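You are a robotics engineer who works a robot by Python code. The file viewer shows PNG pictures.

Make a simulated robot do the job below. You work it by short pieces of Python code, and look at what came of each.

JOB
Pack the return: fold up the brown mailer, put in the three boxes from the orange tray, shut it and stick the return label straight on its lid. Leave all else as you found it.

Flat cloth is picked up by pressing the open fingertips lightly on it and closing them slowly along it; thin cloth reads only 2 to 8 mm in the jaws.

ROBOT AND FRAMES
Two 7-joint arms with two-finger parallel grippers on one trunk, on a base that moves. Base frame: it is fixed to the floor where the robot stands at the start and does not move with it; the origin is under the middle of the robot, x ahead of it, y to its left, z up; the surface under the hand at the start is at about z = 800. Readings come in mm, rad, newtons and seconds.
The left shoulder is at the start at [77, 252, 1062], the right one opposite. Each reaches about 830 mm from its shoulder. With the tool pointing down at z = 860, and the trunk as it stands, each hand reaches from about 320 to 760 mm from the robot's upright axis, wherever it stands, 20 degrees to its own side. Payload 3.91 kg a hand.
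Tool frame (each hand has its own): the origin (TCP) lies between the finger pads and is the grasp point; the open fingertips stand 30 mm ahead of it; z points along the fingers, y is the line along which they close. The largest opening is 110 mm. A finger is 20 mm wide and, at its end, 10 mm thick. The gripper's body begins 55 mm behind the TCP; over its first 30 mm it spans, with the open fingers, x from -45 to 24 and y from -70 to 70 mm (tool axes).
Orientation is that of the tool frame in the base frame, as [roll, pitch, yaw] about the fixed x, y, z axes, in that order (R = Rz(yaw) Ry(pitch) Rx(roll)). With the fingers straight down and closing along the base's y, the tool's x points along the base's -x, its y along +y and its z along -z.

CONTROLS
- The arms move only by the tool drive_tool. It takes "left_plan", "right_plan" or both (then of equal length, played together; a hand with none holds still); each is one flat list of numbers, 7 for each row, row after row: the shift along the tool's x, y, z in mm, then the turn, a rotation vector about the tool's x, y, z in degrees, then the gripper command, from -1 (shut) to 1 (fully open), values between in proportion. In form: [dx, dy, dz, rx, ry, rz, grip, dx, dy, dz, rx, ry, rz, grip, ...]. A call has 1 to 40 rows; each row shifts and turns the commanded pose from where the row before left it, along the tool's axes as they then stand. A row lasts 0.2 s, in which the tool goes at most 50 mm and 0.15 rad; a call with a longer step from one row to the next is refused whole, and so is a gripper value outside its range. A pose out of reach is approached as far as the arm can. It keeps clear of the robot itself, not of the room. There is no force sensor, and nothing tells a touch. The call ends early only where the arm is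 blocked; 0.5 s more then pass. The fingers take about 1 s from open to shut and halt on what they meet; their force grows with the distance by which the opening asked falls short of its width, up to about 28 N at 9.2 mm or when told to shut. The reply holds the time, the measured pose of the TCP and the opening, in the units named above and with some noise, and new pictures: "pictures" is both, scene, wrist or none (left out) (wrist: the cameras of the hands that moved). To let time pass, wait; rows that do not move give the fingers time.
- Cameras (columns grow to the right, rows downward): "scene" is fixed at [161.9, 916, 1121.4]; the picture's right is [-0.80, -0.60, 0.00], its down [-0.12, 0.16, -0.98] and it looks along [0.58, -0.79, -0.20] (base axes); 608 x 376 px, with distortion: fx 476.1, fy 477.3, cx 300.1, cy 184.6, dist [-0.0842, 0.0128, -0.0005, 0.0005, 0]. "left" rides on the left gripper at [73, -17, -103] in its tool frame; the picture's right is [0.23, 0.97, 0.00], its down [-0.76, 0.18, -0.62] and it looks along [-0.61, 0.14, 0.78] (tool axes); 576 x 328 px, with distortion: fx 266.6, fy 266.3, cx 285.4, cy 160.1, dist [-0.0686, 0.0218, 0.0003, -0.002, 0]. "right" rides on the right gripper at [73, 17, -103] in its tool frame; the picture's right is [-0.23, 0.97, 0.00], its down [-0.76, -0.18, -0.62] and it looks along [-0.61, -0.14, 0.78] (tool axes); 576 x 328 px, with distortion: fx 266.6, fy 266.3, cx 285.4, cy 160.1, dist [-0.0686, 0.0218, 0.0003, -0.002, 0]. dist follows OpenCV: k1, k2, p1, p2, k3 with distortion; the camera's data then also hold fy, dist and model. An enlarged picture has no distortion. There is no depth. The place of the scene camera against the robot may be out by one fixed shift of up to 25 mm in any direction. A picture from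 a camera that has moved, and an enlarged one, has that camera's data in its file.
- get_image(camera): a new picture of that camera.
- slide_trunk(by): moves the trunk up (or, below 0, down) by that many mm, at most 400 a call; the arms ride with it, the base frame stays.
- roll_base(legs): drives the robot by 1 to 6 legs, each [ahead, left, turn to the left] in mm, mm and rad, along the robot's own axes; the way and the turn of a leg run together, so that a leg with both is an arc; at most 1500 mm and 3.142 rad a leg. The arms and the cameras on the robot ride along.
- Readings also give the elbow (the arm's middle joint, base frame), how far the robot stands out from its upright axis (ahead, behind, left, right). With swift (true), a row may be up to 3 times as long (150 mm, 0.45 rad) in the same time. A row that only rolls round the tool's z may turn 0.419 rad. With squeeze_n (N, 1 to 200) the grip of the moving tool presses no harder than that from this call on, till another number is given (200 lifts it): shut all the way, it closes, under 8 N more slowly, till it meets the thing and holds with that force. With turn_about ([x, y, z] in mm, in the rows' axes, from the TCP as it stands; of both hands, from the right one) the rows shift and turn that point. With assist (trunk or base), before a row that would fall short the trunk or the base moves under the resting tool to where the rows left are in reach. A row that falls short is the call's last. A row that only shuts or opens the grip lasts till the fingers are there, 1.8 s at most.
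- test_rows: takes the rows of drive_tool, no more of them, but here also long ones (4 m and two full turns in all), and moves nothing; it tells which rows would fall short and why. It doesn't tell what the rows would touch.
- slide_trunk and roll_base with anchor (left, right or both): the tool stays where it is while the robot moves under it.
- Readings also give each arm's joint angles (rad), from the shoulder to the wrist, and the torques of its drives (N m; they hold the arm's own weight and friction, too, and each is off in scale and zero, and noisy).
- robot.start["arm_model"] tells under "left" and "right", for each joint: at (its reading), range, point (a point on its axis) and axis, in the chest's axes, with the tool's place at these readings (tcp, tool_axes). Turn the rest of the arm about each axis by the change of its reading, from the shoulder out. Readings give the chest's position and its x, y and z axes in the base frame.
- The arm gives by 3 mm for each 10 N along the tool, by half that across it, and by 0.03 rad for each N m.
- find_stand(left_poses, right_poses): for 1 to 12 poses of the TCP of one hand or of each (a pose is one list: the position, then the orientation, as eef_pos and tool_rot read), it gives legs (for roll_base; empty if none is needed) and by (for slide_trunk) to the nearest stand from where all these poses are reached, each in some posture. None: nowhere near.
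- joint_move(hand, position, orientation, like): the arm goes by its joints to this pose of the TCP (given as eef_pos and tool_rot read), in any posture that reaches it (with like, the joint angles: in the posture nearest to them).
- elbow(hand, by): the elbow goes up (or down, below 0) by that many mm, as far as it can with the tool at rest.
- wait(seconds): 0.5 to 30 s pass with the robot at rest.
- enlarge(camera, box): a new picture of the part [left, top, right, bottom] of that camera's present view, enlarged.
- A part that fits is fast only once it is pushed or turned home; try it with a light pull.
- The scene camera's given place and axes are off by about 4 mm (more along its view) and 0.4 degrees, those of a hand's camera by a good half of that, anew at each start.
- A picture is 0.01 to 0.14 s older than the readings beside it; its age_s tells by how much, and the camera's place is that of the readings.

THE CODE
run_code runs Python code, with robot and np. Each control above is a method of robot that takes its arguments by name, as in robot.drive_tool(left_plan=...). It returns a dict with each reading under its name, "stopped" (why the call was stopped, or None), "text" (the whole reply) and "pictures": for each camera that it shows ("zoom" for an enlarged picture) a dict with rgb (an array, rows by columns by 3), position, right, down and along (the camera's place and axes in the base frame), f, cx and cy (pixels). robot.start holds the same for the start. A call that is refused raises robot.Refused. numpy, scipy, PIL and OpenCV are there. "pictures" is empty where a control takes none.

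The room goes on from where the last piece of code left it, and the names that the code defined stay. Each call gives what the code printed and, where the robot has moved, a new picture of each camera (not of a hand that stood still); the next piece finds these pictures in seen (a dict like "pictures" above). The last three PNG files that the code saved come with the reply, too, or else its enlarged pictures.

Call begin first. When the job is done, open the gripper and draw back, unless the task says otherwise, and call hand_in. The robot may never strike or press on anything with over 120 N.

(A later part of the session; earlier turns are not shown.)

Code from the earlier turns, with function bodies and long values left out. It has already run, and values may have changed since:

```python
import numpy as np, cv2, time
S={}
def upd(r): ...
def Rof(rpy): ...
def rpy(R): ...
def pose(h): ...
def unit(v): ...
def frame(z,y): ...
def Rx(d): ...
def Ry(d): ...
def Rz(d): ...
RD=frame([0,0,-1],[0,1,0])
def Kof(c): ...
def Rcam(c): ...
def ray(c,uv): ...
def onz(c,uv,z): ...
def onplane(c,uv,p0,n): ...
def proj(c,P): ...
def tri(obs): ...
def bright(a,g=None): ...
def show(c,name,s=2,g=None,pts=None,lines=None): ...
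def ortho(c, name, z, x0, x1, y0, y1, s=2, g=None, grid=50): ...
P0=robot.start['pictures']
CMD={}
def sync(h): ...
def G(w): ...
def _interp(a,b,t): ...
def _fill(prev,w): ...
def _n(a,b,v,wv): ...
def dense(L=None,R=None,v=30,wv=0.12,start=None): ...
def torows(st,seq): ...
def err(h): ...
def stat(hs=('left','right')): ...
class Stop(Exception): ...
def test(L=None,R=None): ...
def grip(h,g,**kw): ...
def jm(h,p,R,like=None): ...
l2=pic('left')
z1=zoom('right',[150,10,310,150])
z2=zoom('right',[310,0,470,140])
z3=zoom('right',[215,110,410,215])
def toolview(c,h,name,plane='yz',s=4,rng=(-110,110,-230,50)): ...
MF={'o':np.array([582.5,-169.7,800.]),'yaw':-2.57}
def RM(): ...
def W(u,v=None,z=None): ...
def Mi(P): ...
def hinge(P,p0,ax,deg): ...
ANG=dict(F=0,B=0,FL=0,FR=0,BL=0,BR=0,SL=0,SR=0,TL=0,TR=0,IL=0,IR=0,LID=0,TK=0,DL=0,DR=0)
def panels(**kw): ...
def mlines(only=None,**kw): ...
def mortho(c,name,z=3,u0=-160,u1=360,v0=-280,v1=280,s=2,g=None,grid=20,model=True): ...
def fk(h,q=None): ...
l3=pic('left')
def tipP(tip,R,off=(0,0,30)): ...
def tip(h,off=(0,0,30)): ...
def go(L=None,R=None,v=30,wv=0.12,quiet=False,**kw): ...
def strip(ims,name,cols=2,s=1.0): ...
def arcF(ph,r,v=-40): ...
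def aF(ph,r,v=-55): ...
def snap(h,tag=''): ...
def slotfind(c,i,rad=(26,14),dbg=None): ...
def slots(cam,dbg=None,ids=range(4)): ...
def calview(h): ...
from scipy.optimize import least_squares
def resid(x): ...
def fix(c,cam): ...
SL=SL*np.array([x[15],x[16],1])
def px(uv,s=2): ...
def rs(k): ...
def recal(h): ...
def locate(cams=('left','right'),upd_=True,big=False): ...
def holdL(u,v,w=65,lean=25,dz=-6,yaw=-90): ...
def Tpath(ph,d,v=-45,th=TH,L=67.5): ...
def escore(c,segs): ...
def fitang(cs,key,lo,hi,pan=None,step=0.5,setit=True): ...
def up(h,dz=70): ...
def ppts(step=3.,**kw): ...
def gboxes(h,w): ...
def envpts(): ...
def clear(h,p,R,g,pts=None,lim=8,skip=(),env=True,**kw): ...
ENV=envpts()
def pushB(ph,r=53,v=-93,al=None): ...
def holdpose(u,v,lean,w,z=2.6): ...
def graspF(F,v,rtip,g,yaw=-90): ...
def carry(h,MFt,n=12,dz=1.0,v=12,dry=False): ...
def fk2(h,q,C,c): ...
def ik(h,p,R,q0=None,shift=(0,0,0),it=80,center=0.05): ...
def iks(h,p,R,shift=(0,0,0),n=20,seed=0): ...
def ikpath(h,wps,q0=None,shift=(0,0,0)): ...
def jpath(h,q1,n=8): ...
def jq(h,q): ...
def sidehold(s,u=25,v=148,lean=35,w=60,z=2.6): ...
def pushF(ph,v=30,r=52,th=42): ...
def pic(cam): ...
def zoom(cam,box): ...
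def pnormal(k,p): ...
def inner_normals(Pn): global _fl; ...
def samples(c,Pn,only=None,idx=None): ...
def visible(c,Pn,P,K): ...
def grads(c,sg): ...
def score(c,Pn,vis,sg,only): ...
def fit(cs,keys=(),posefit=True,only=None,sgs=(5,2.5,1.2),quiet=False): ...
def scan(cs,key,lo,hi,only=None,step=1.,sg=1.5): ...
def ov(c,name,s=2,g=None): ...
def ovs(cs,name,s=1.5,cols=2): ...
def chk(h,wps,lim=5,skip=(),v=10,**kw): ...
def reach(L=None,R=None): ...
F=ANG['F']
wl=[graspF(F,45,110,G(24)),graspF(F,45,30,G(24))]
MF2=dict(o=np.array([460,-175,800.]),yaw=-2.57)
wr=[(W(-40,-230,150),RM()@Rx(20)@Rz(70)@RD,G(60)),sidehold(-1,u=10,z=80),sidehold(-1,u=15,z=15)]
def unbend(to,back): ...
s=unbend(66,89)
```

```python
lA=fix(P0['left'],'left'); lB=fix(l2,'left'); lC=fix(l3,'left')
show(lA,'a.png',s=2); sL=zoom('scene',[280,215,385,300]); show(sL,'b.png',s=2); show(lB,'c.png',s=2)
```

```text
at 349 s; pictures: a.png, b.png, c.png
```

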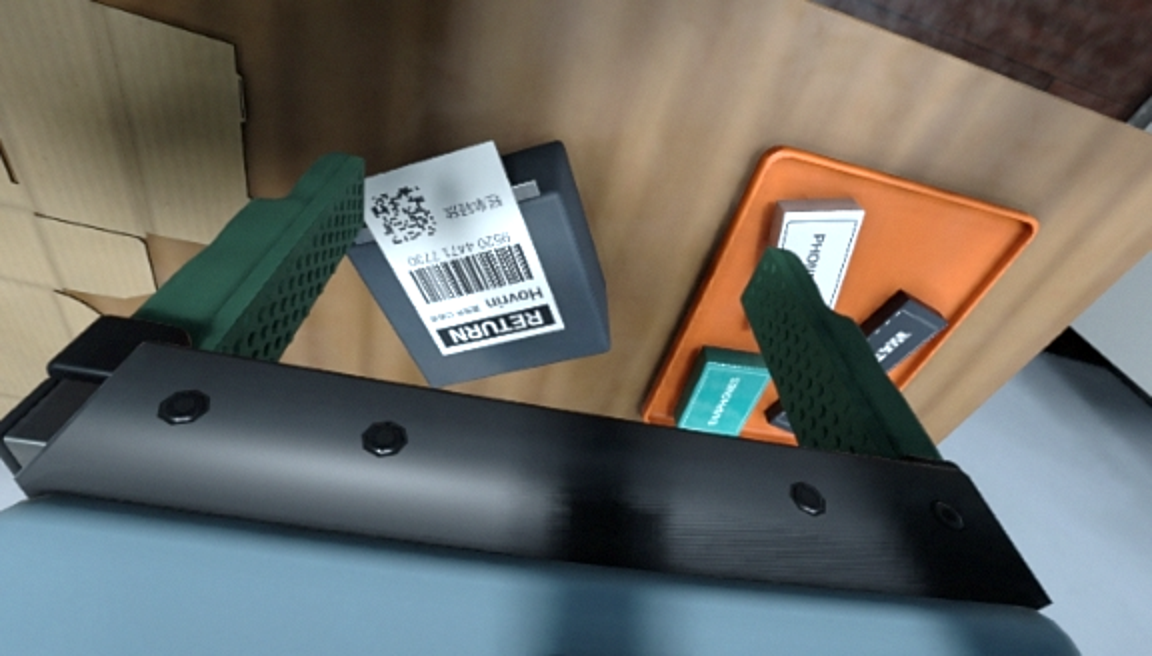

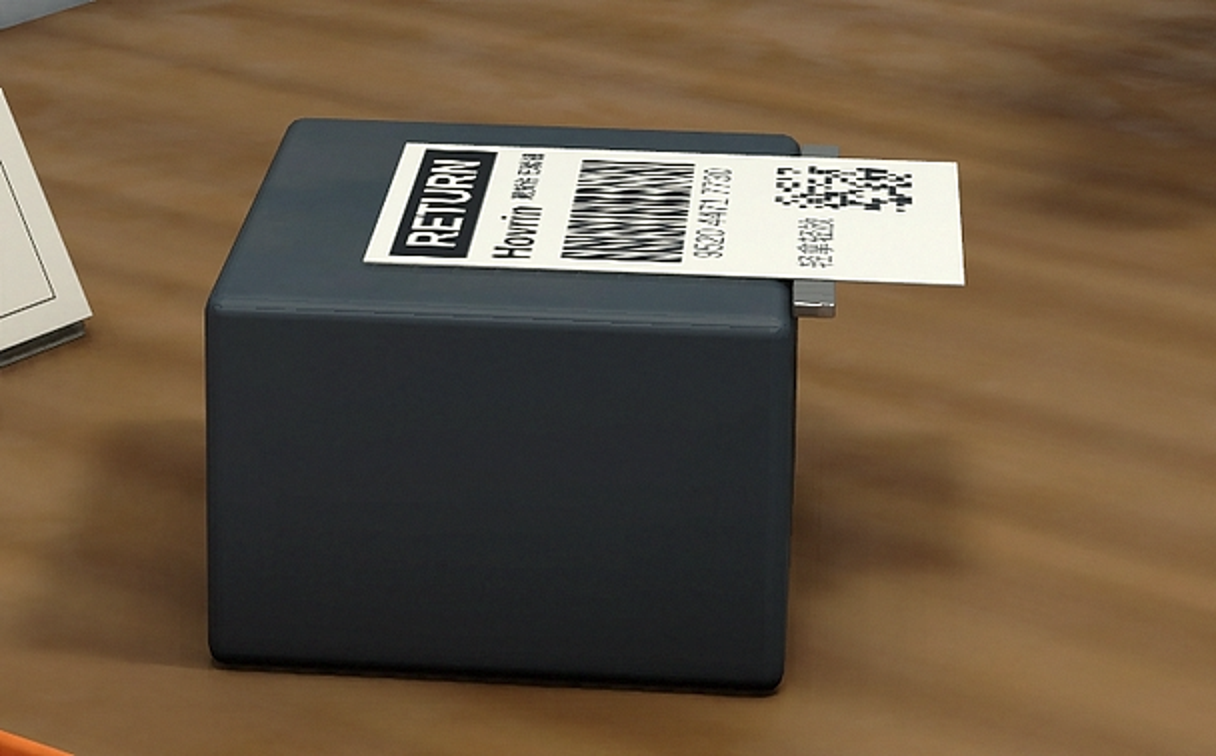

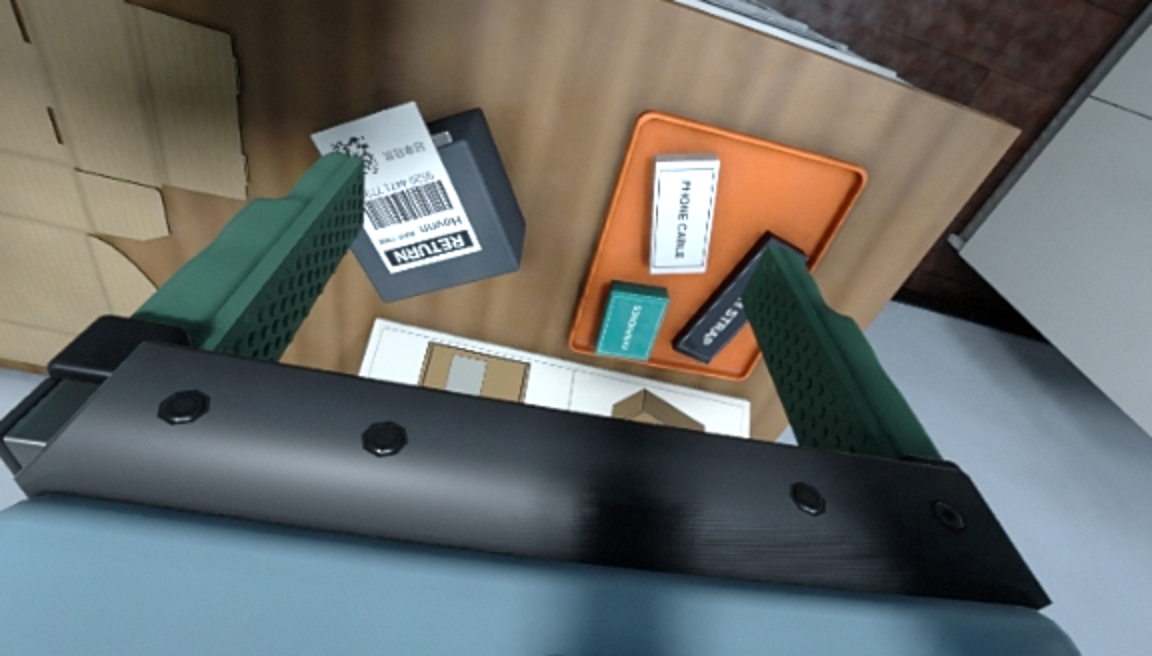

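```python
LB=[]
for obs in ([(lA,(493,141)),(sL,(965,285)),(lB,(413,101))],[(sL,(958,162)),(lB,(311,134))],[(lA,(443,355)),(sL,(406,142)),(lB,(391,273))],[(lA,(566,328)),(sL,(364,262)),(lB,(482,251))]):
    X,e=tri([(c,px(uv)) for c,uv in obs]); LB.append(X); print(np.round(X,1),e)
LB=np.array(LB); print([round(np.linalg.norm(LB[i]-LB[(i+1)%4]),1) for i in range(4)])
print('disp top',onz(lA,px([(556,192),(609,348),(432,387)]),LB[:,2].mean()-2))
la=unit(LB[3]-LB[0]); lb=unit(LB[1]-LB[0])
A_,B_=np.meshgrid(np.arange(0,150,4.),np.arange(-20,100,4.))
ENV['disp']=LB[0]+A_.reshape(-1,1)*la+B_.reshape(-1,1)*lb
def earpose(wall,s,e,r=50,z=30,gap=0):
    fu=-1 if wall=='F' else 1; a=np.radians(e)
    C=np.array([fu*74,s*113,z]); d=np.array([-fu*np.sin(a),s*np.cos(a),0]); no=np.array([fu*np.cos(a),s*np.sin(a),0])
    if wall=='F': ax=np.interp(e,[0,90,140],[8,12,15]); ay=np.interp(e,[0,140],[10,8])
    else: ax=np.interp(e,[0,45,90,140],[48,45,30,18]); ay=np.interp(e,[0,25,60,90,140],[-3,0,14,20,24])
    Rl=Ry(-ay)@Rx(-s*ax)@RD
    cs=np.array([[x,y,30] for x in(-10,10) for y in(-10,10)])@Rl.T-Rl@[0,0,30]
    h=-(cs@no).min()
    R=RM()@Rl
    return tipP(W(C+r*d+(1.3+h+gap)*no),R),R,-1
for wall in 'FB':
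  for e in (0,20,45,70,90,115,140):
    print(wall,e,clear('left',*earpose(wall,1,e),**{wall+'L':e},skip=[('tip',wall+'L')],lim=8))
```

```text
[517.7 240.4 875.4] [0.1, 0.1, 0.1]
[553.7 175.6 876.4] [0.3, 0.3]
[654.3 230.1 876.3] [0.7, 0.2, 0.8]
[616.9 297.2 876.3] [0.3, 0.6, 0.7]
[np.float64(74.2), np.float64(114.4), np.float64(76.8), np.float64(114.4)]
disp top [[536.45 273.6  874.08]
 [628.13 325.98 874.08]
 [686.81 224.44 874.08]]
F 0 [('fin+', 'FL', 6.3), ('fin-', 'FL', 6.1)]
F 20 [('fin-', 'FL', 5.6)]
F 45 [('fin-', 'FL', 5.1)]
F 70 [('fin-', 'FL', 5.6)]
F 90 [('fin-', 'FL', 4.2)]
F 115 [('fin-', 'FL', 3.2)]
F 140 [('fin-', 'FL', 1.6)]
B 0 [('fin+', 'BL', 2.8), ('fin-', 'BL', 2.0)]
B 20 []
B 45 []
B 70 []
B 90 []
B 115 []
B 140 []
at 349 s; pictures: none, as the robot has not moved
```

```python
def lift(w,dz): return (w[0]+[0,0,dz],w[1],w[2])
e0=earpose('F',1,0,gap=10)
wl=[graspF(89,45,95,G(30)),lift(e0,70),e0]
chk('left',wl); arc=[earpose('F',1,e) for e in list(range(0,131,10))+[137]]; assert reach(L=wl+arc)
go(L=wl,v=25); go(L=arc,v=9); print(S['left_joint torques'])
s=zoom('scene',[400,150,560,290]); b=pic('right'); scan([s,b],'FL',100,150); ov(s,'a.png')
go(L=[earpose('F',1,e) for e in (125,110,95,80,65)],v=12)
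s=zoom('scene',[400,150,560,290]); b=pic('right'); a=pic('left'); scan([s,b,a],'FL',60,120); ov(s,'b.png'); ov(a,'c.png')
```

```text
chk left {}
L p [366.   -0.3 859.3] err [-0.2  1.7  0. ] aerr [ 0.2 -0.3  0.4] w 0.0 q [ 2.01  0.83 -1.45  1.98  1.39 -1.43  1.15] elb [ 194.  301. 1027.]
L p [429.5 -76.1 860.2] err [-1.6  1.1  1.5] aerr [ 0.3 -0.   0.5] w 0.0 q [ 1.99  0.58 -1.41  1.62  1.46 -1.37  1.03] elb [ 238.  229. 1014.]
[16.51, 0.88, 11.3, 3.02, 0.12, 0.37, 0.05]
scan FL 150.0 26.6 med 20.0
L p [425.5 -18.2 860.2] err [-1.3  0.7  1.1] aerr [ 0.1 -0.3  0.4] w 0.0 q [ 2.    0.7  -1.42  1.7   1.44 -1.4   0.98] elb [ 215.  266. 1025.]
scan FL 98.0 65.6 med 55.5
at 360 s; pictures: scene, left, a.png, b.png, c.png
```

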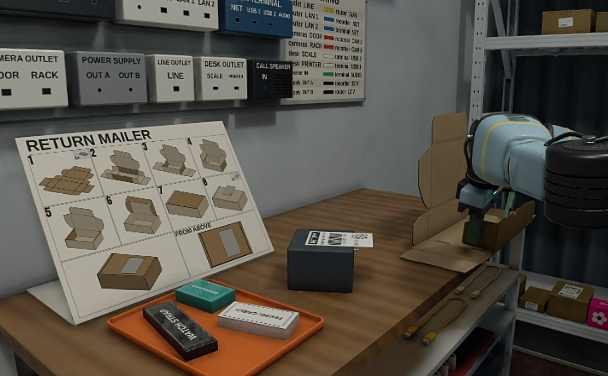

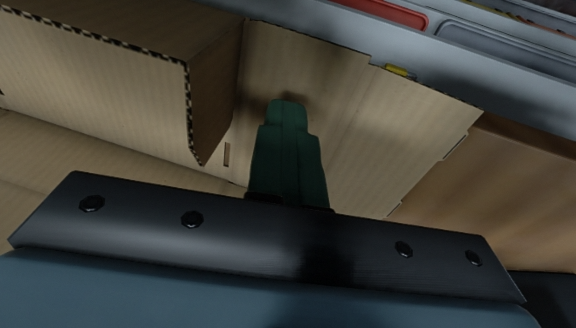

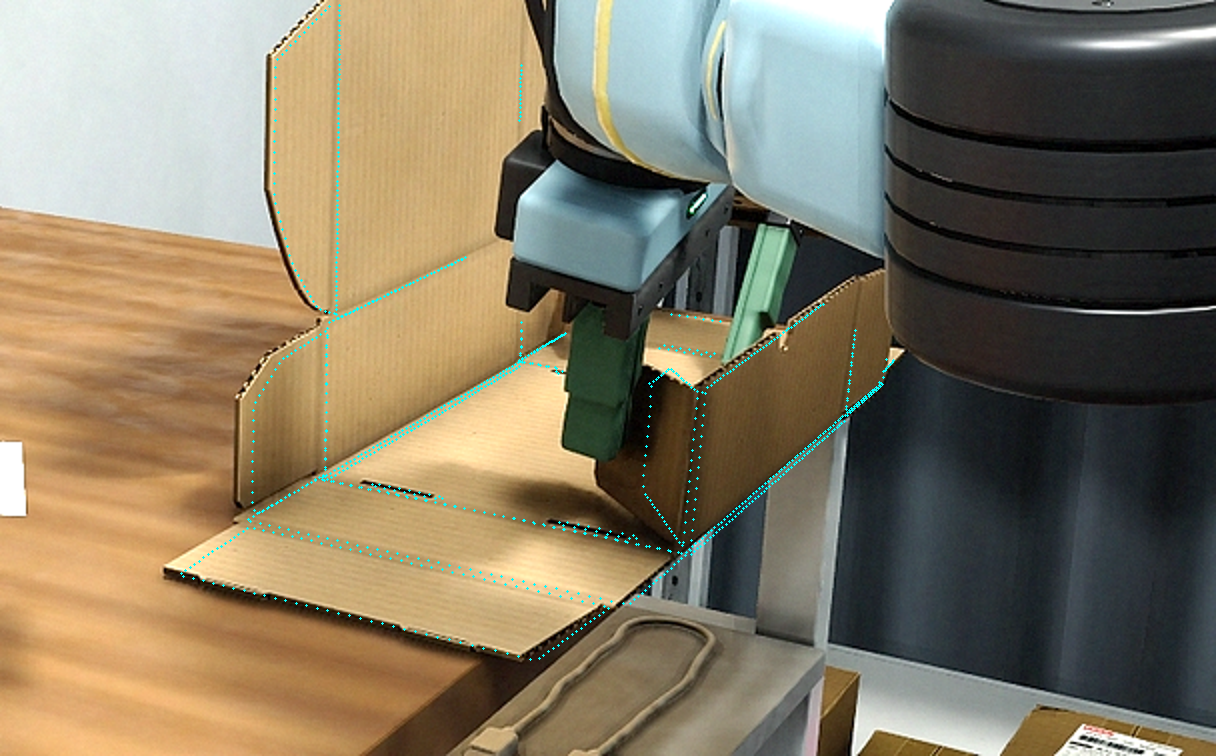

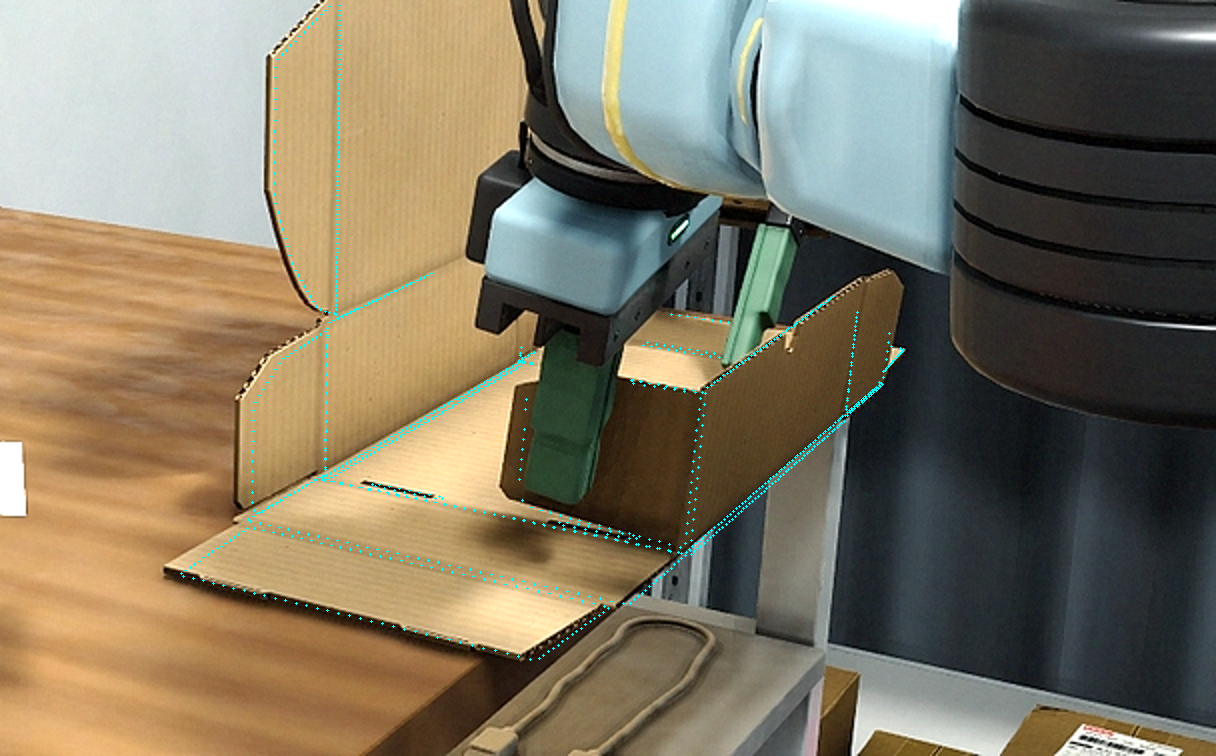

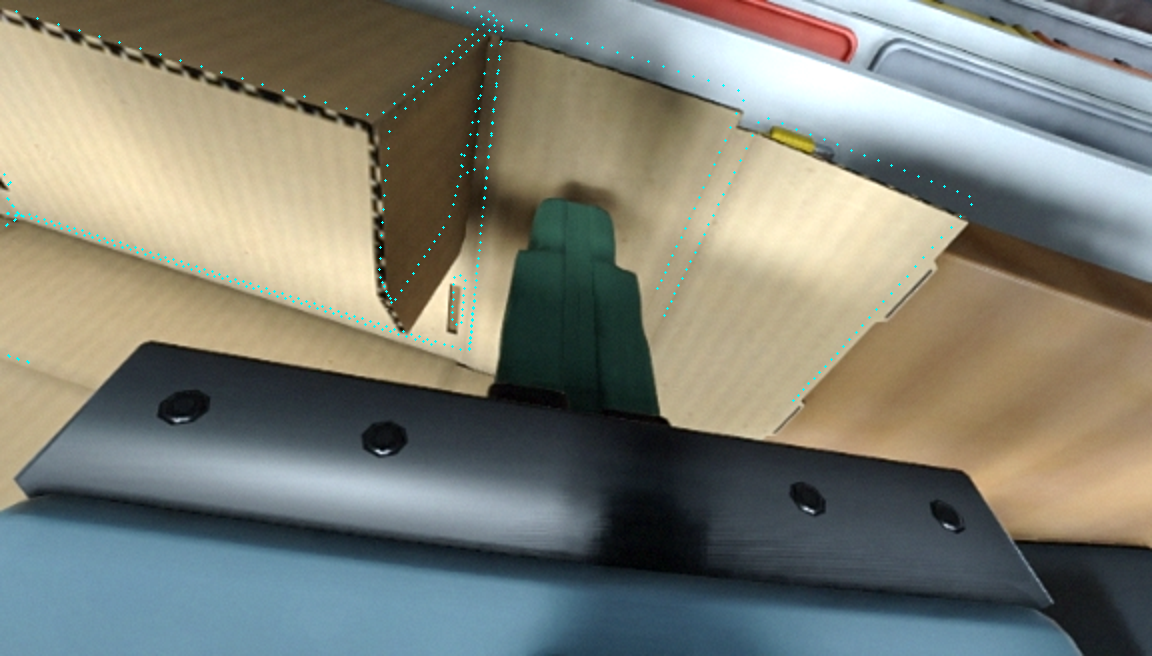

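```python
ANG['FL']=92; fit([s,a,b],['FL','F','B']); ovs([s,a],'a.png',s=1.2)
```

```text
fit o [ 462.6 -177.8] yaw -3.03 moved [ 2.7 -4.7] -0.7 {'FL': np.float64(91.2), 'F': np.float64(88.1), 'B': np.float64(87.3)} score 1047 n [989, 399, 337]
at 360 s; pictures: a.png
```

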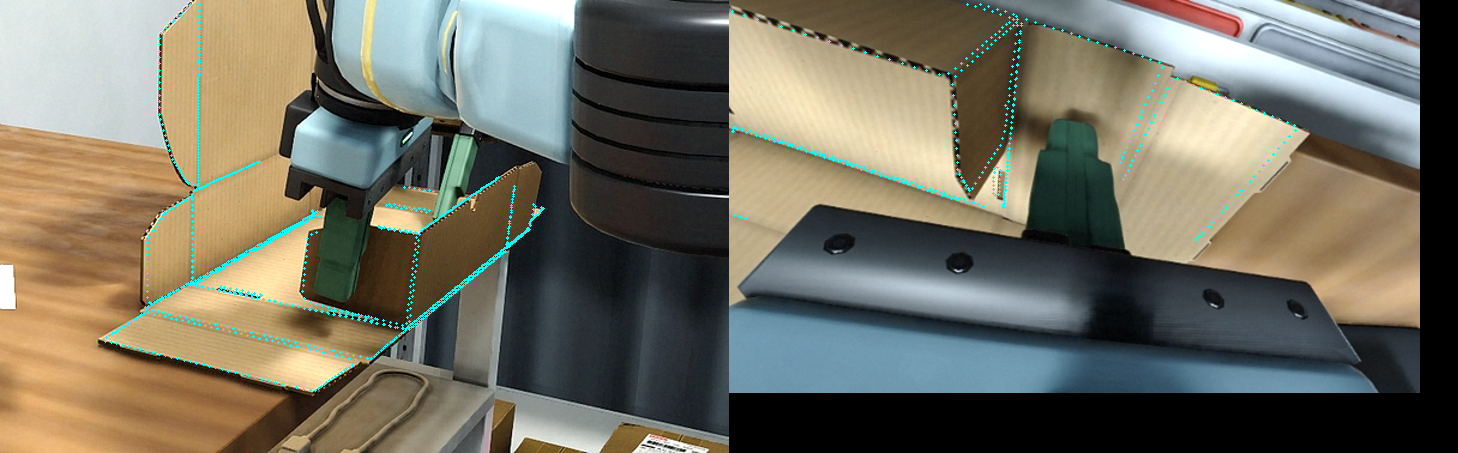

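```python
MF['o']=W(0,3,0); fit([a,b],['FL','F'],sgs=(3,1.2)); ovs([b,a],'a.png',s=1.2)
e0=earpose('B',1,0,gap=10); e00=(e0[0]+RM()@np.array([0,45,0]),e0[1],-1)
em=earpose('B',1,60); em=(em[0]+RM()@np.array([0,50,10]),em[1],-1)
wl=[em,e00,e0]
chk('left',wl); arc=[earpose('B',1,e) for e in list(range(0,131,10))+[138]]; print(reach(L=wl+arc))
```

```text
fit o [ 463.3 -178.4] yaw -3.03 moved [ 0.5 -3.6] 0.0 {'FL': np.float64(92.2), 'F': np.float64(87.5)} score 461 n [401, 334]
chk left {('body', 'disp'): -2.9}
left hand would fall short: row 2, 3 (row 2: the arm is stretched; short by 12.0 mm and 0.052 rad; another posture of the arm reaches the last pose; with assist the robot looks for a place from which the rows are in reach)
False
at 360 s; pictures: scene, a.png
```

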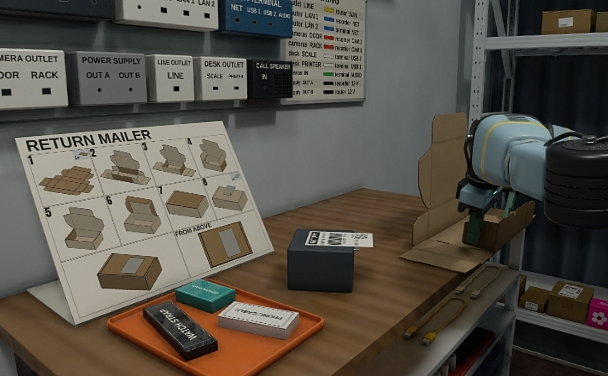

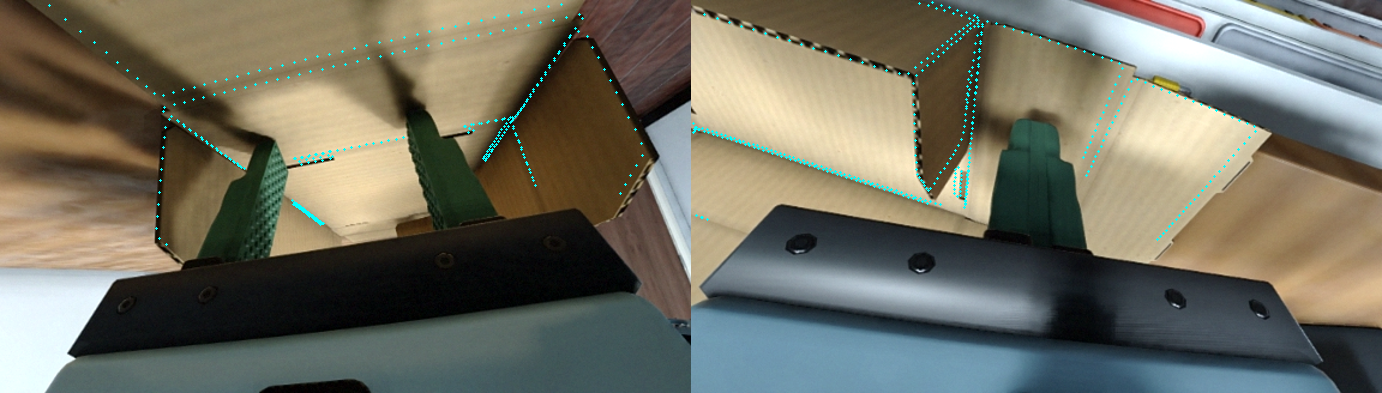

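```python
sv=dict(MF); sa=dict(ANG)
MF.update(o=np.array([582.5,-169.7,800.]),yaw=-2.57)
for k in ANG: ANG[k]=0
Z1,Z2,Z3=[fix(z,'right') for z in (z1,z2,z3)]
ob=[(i,slotfind(Z,i)) for i,Z in ((0,Z2),(1,Z2),(2,Z1),(3,Z1))]; ob=[o for o in ob if o[1] is not None]
A=np.array([SL[o[0],:2] for o in ob]); B=np.array([o[1][:2] for o in ob])
so=least_squares(lambda k:((A@Rz(k[2])[:2,:2].T+k[:2])-B).ravel(),np.r_[MF['o'][:2],MF['yaw']]); print(so.x,so.fun)
MF.update(o=np.r_[so.x[:2],800],yaw=so.x[2])
mortho(Z1,'a.png',z=2.6,u0=-150,u1=90,v0=-270,v1=-90,s=5,grid=10,model=False)
mortho(Z2,'b.png',z=2.6,u0=-150,u1=90,v0=90,v1=270,s=5,grid=10,model=False)
mortho(Z3,'c.png',z=2.6,u0=60,u1=290,v0=-200,v1=200,s=3,grid=10,model=False)
MF.update(sv); ANG.update(sa)
```

```text
[ 578.47 -167.55   -2.39] [ 0.46  0.7  -0.44  0.57  0.48 -0.82 -0.5  -0.44]
at 360 s; pictures: a.png, b.png, c.png
```

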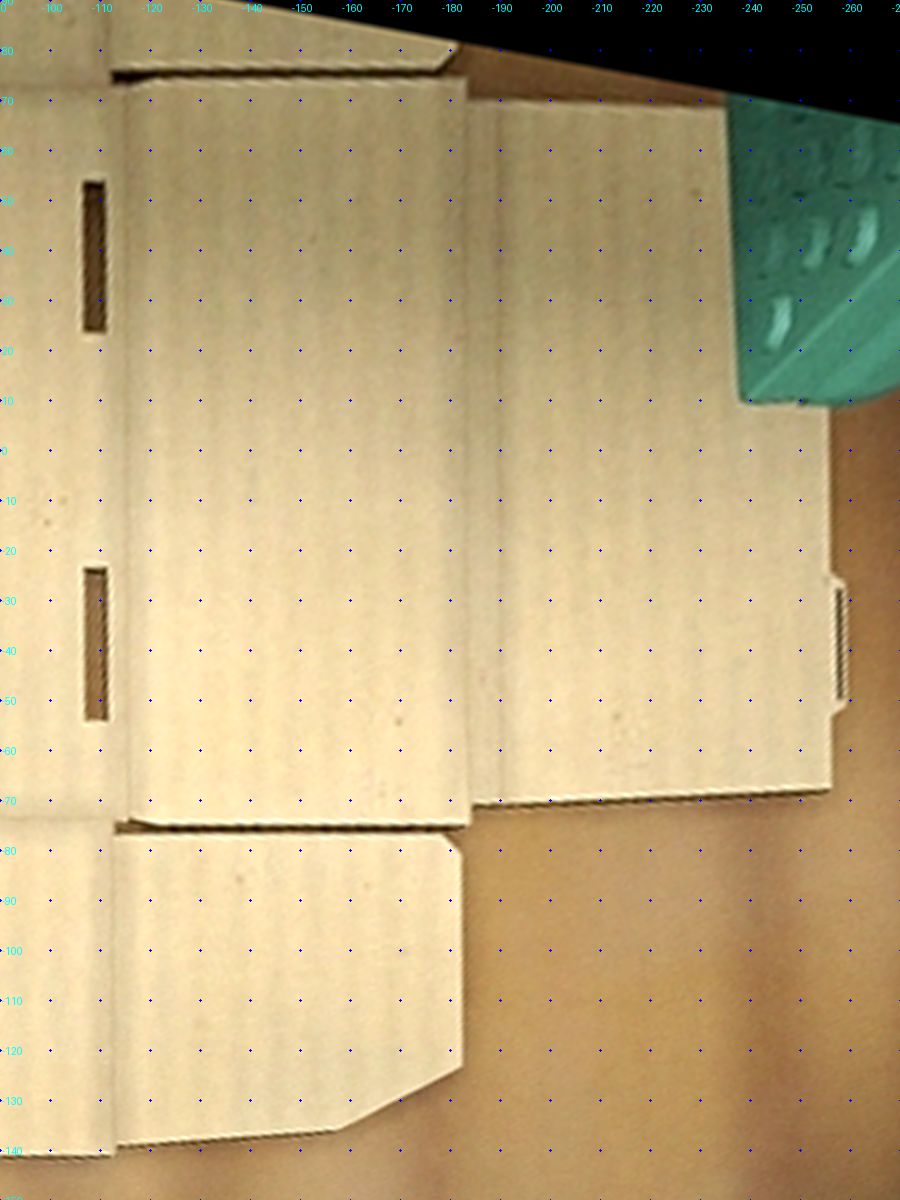

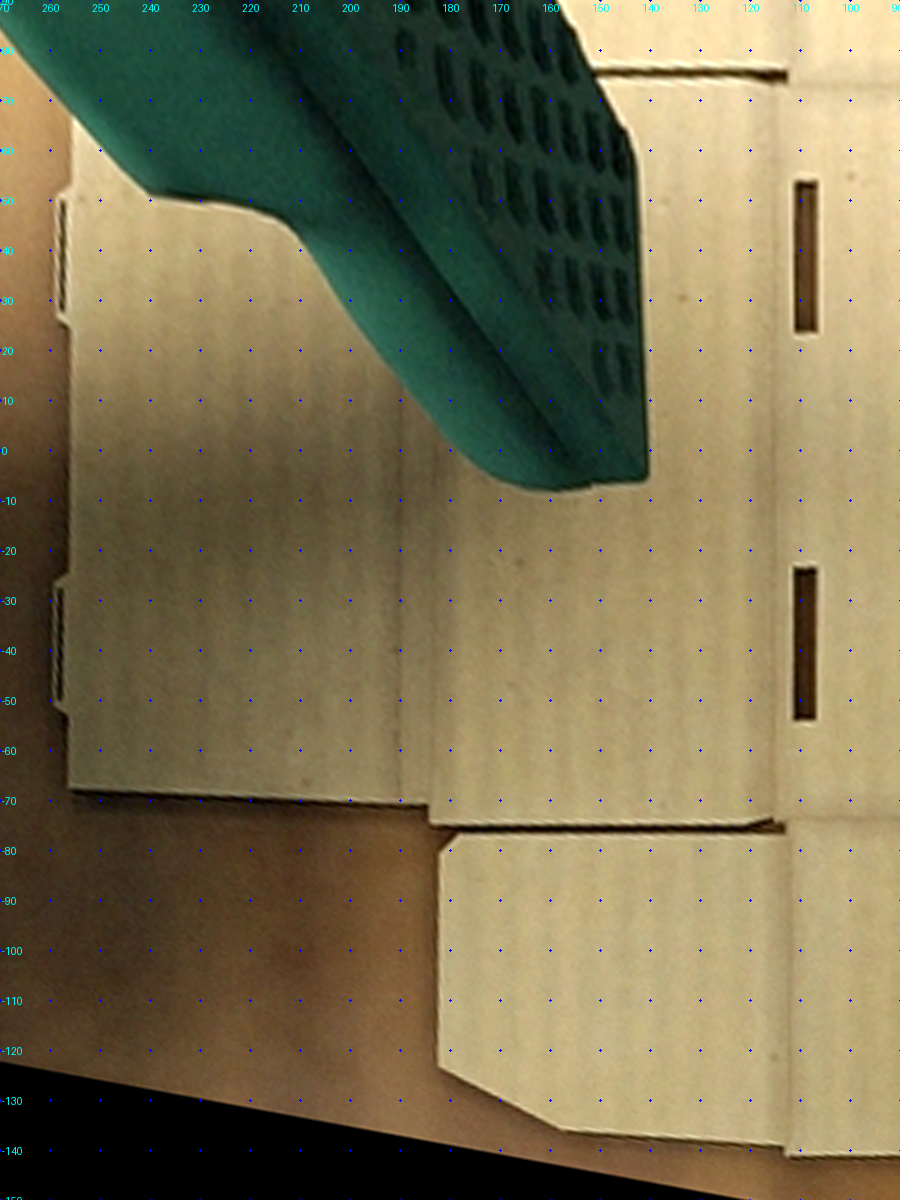

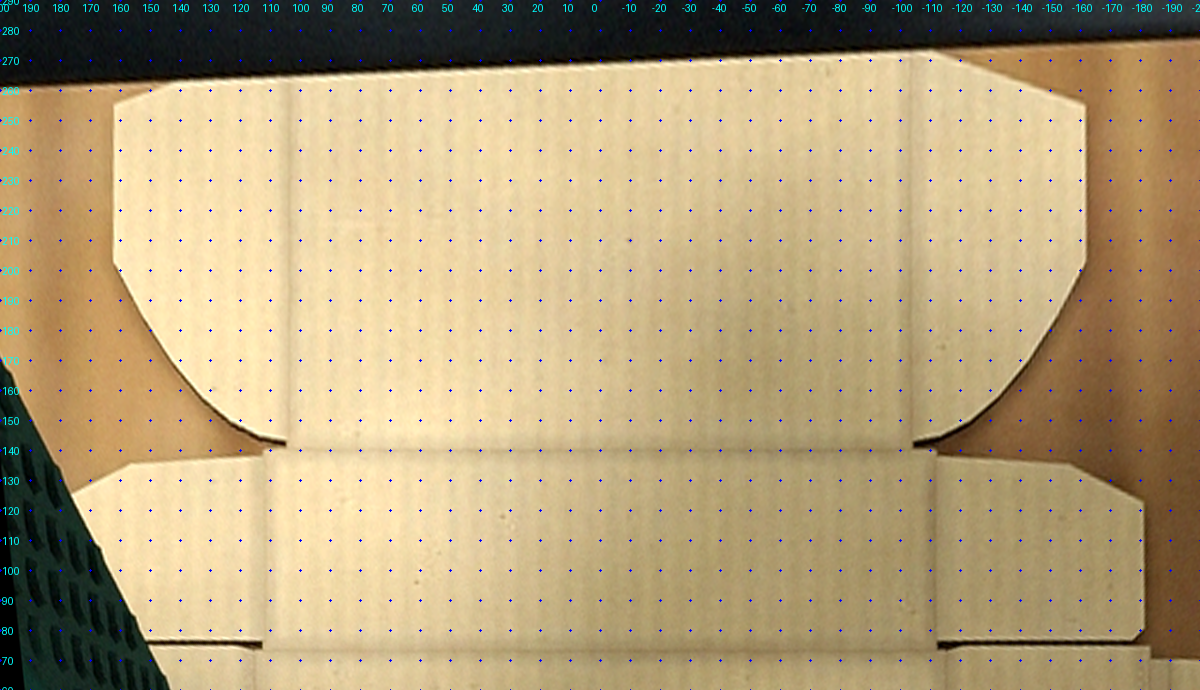

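```python
src=open('lib3.py').read()
i0=src.index('def panels'); i1=src.index('def mlines')
psrc=src[i0:i1].replace("z=3.0; out","z=2.6; out").replace('74,','73.3,').replace('142,','140.7,').replace('288,','286.7,').replace('(335,','(334,').replace('(349,','(348,').replace('113','112.3').replace(',183)',',183.5)').replace('183*s','183.5*s').replace('189.5','190.3').replace('255.5','256').replace('(144,104),(150,122),(172,146),(203,164),(258,164),(278,104)','(143,104),(149,121),(168,142),(203,162.5),(256,162.5),(277,104)')
exec(psrc); open('lib3b.py','w').write(psrc)
z=zoom('scene',[395,235,485,285]); ov(z,'a.png'); show(z,'b.png')
print(S['right_eef_pos'],Mi(tip('right',(10,35,30))),Mi(tip('right',(10,-35,30))))
```

```text
[467.6, -330.2, 832.6] [ -22.66 -142.26    2.36] [  47.34 -141.72    2.45]
at 360 s; pictures: a.png, b.png
```

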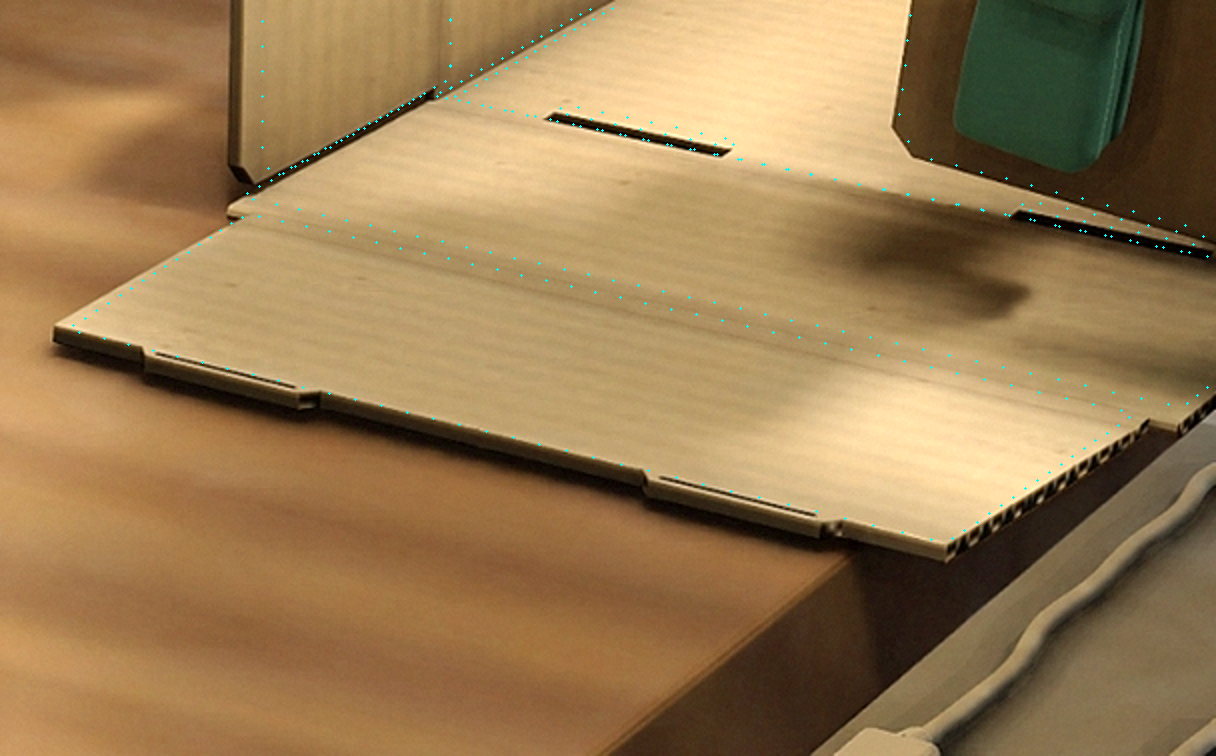

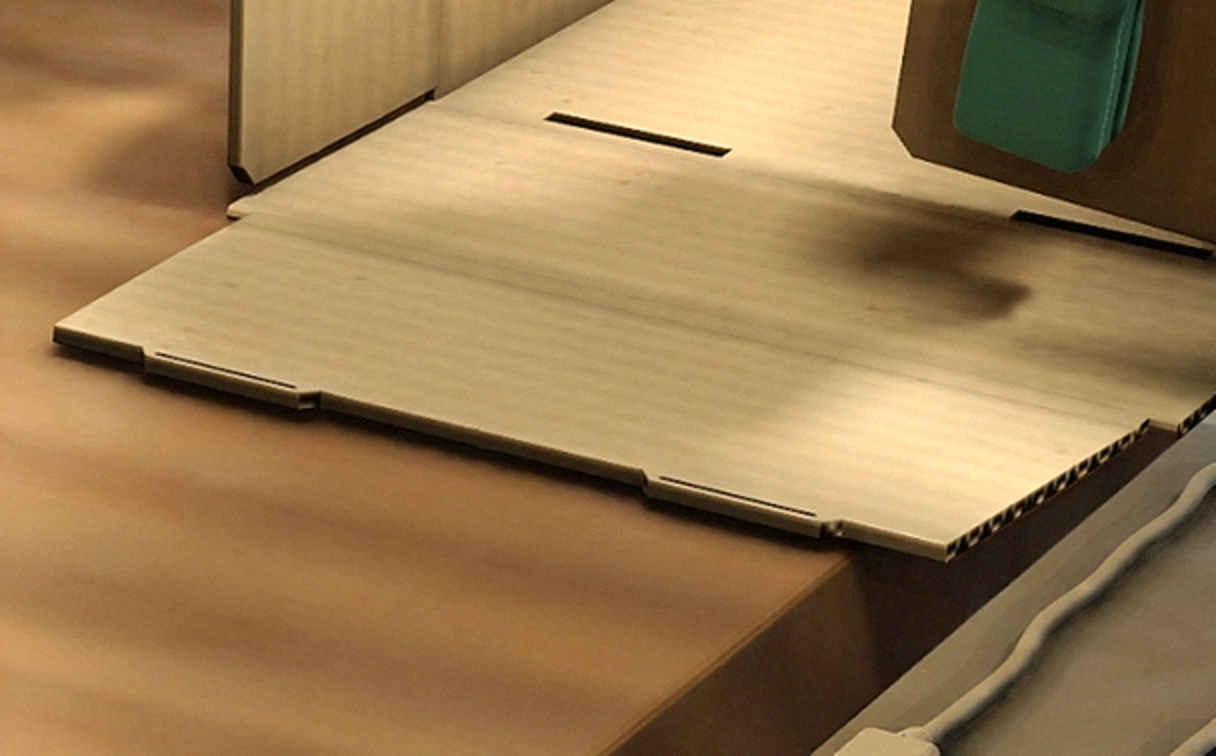

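```python
MF['o']=W(0,2.5,0)
go(L=[(CMD['left'][0]+[0,25,60],None,None)],R=[sidehold(-1,u=10,z=25)],v=15,quiet=True)
r=upd(robot.roll_base(legs=[[70,0,0.0]],anchor='both')); sync('left'); sync('right'); print(r['stopped'],S['robot x, y, heading'])
recal('left');recal('right')
go(L=[(W(-40,150,130),RM()@Rx(-15)@Rz(-75)@RD,-1)],quiet=True)
locate(); a=pic('left');b=pic('right'); fit([a,b],['FL','F','B'],posefit=False,sgs=(2.5,1.2)); ovs([b,a],'a.png',s=1.2)
```

```text
None [-80.9, -166.7, -0.038]
recal left [1.5 0.4 0.2] [0. 0. 0.]
recal right [1.1 0.1 0.1] [ 0.06  0.03 -0.06]
locate [0, 3, 0, 2, 3] shift [-1.5  1.4] dyaw 0.06 -> [ 461.9 -174.5   -3. ] res 3.3
fit o [ 461.9 -174.5] yaw -2.97 moved [0. 0.] 0.0 {'FL': np.float64(93.4), 'F': np.float64(89.8), 'B': np.float64(83.3)} score 543 n [631, 420]
at 371 s; pictures: scene, right, left, a.png
```

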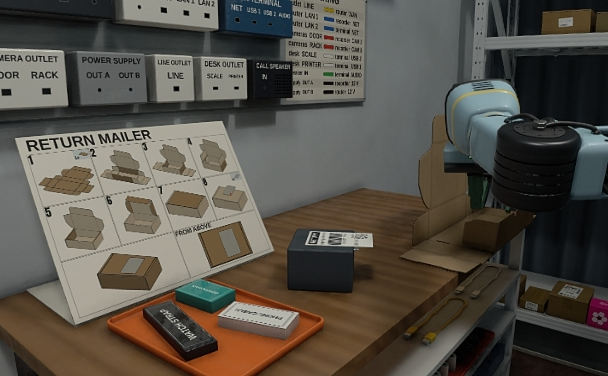

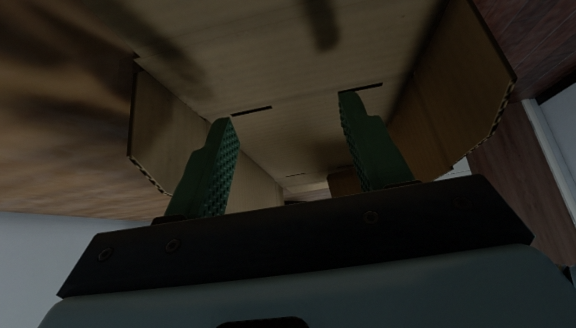

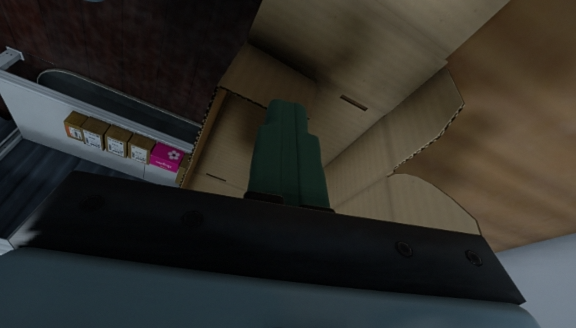

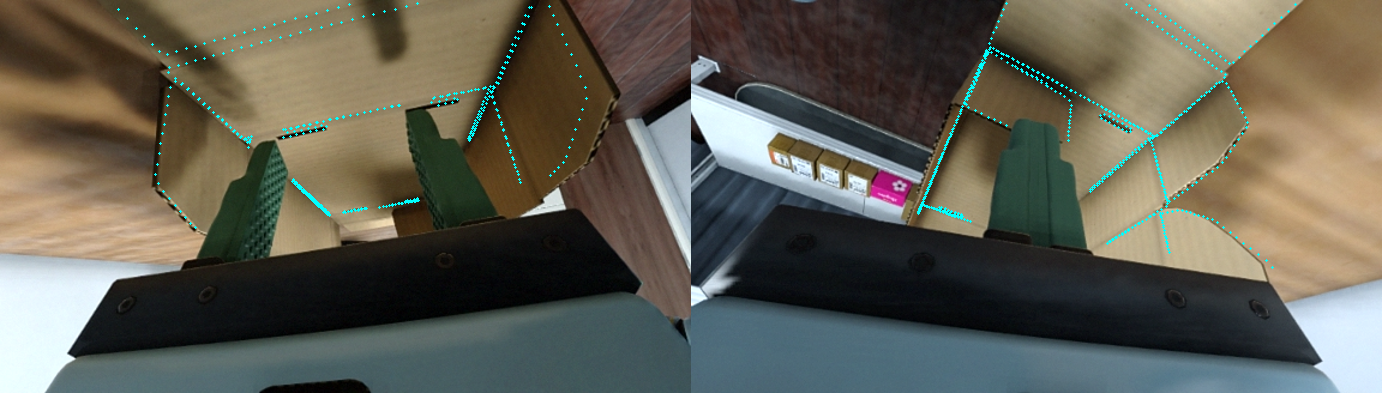

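```python
R0=RM()@RD
def viewpose(s): return (W(-60,s*135,250),RM()@Rz(-s*25)@RD,1)
wr=[sidehold(-1,u=0,z=90),(W(-40,-190,200),RM()@Rz(50)@RD,G(60)),viewpose(-1)]; wl=[None,None,viewpose(1)]
chk('right',wr); chk('left',wl[2:]); assert reach(L=wl,R=wr)
go(L=wl,R=wr)
a=pic('left');b=pic('right'); s=zoom('scene',[380,100,608,290]); locate()
fit([a,b,s],['FL','FR','BL','BR','F','B','SL','SR']); ov(a,'a.png');ov(b,'b.png');ov(s,'c.png')
```

```text
chk right {}
chk left {}
L p [ 407.5  -37.1 1050.5] err [-1.5 -0.6  0.5] aerr [0.1 0.1 0.2] w 110.3 q [ 2.49  0.6  -1.48  1.74  1.91 -1.81  0.76] elb [ 284.  236. 1160.]
R p [ 394.8 -305.3 1049.3] err [-0.2  0.9 -0.7] aerr [-0.   0.2  0.3] w 110.2 q [ 2.46  0.52 -1.44  1.71  1.9  -1.81  0.82] elb [ 264. -572. 1156.]
locate [0, 3, 2, 3] shift [-0.   0.9] dyaw -0.17 -> [ 461.9 -173.5   -3.1] res 1.1
fit o [ 459.4 -175. ] yaw -2.75 moved [-2.5 -1.5] 0.4 {'FL': np.float64(88.2), 'FR': np.float64(-1.2), 'BL': np.float64(-5.2), 'BR': np.float64(-3.4), 'F': np.float64(88.3), 'B': np.float64(86.7), 'SL': np.float64(9.0), 'SR': np.float64(0.8)} score 1664 n [1026, 958, 1486]
at 375 s; pictures: scene, right, left, a.png, b.png, c.png
```

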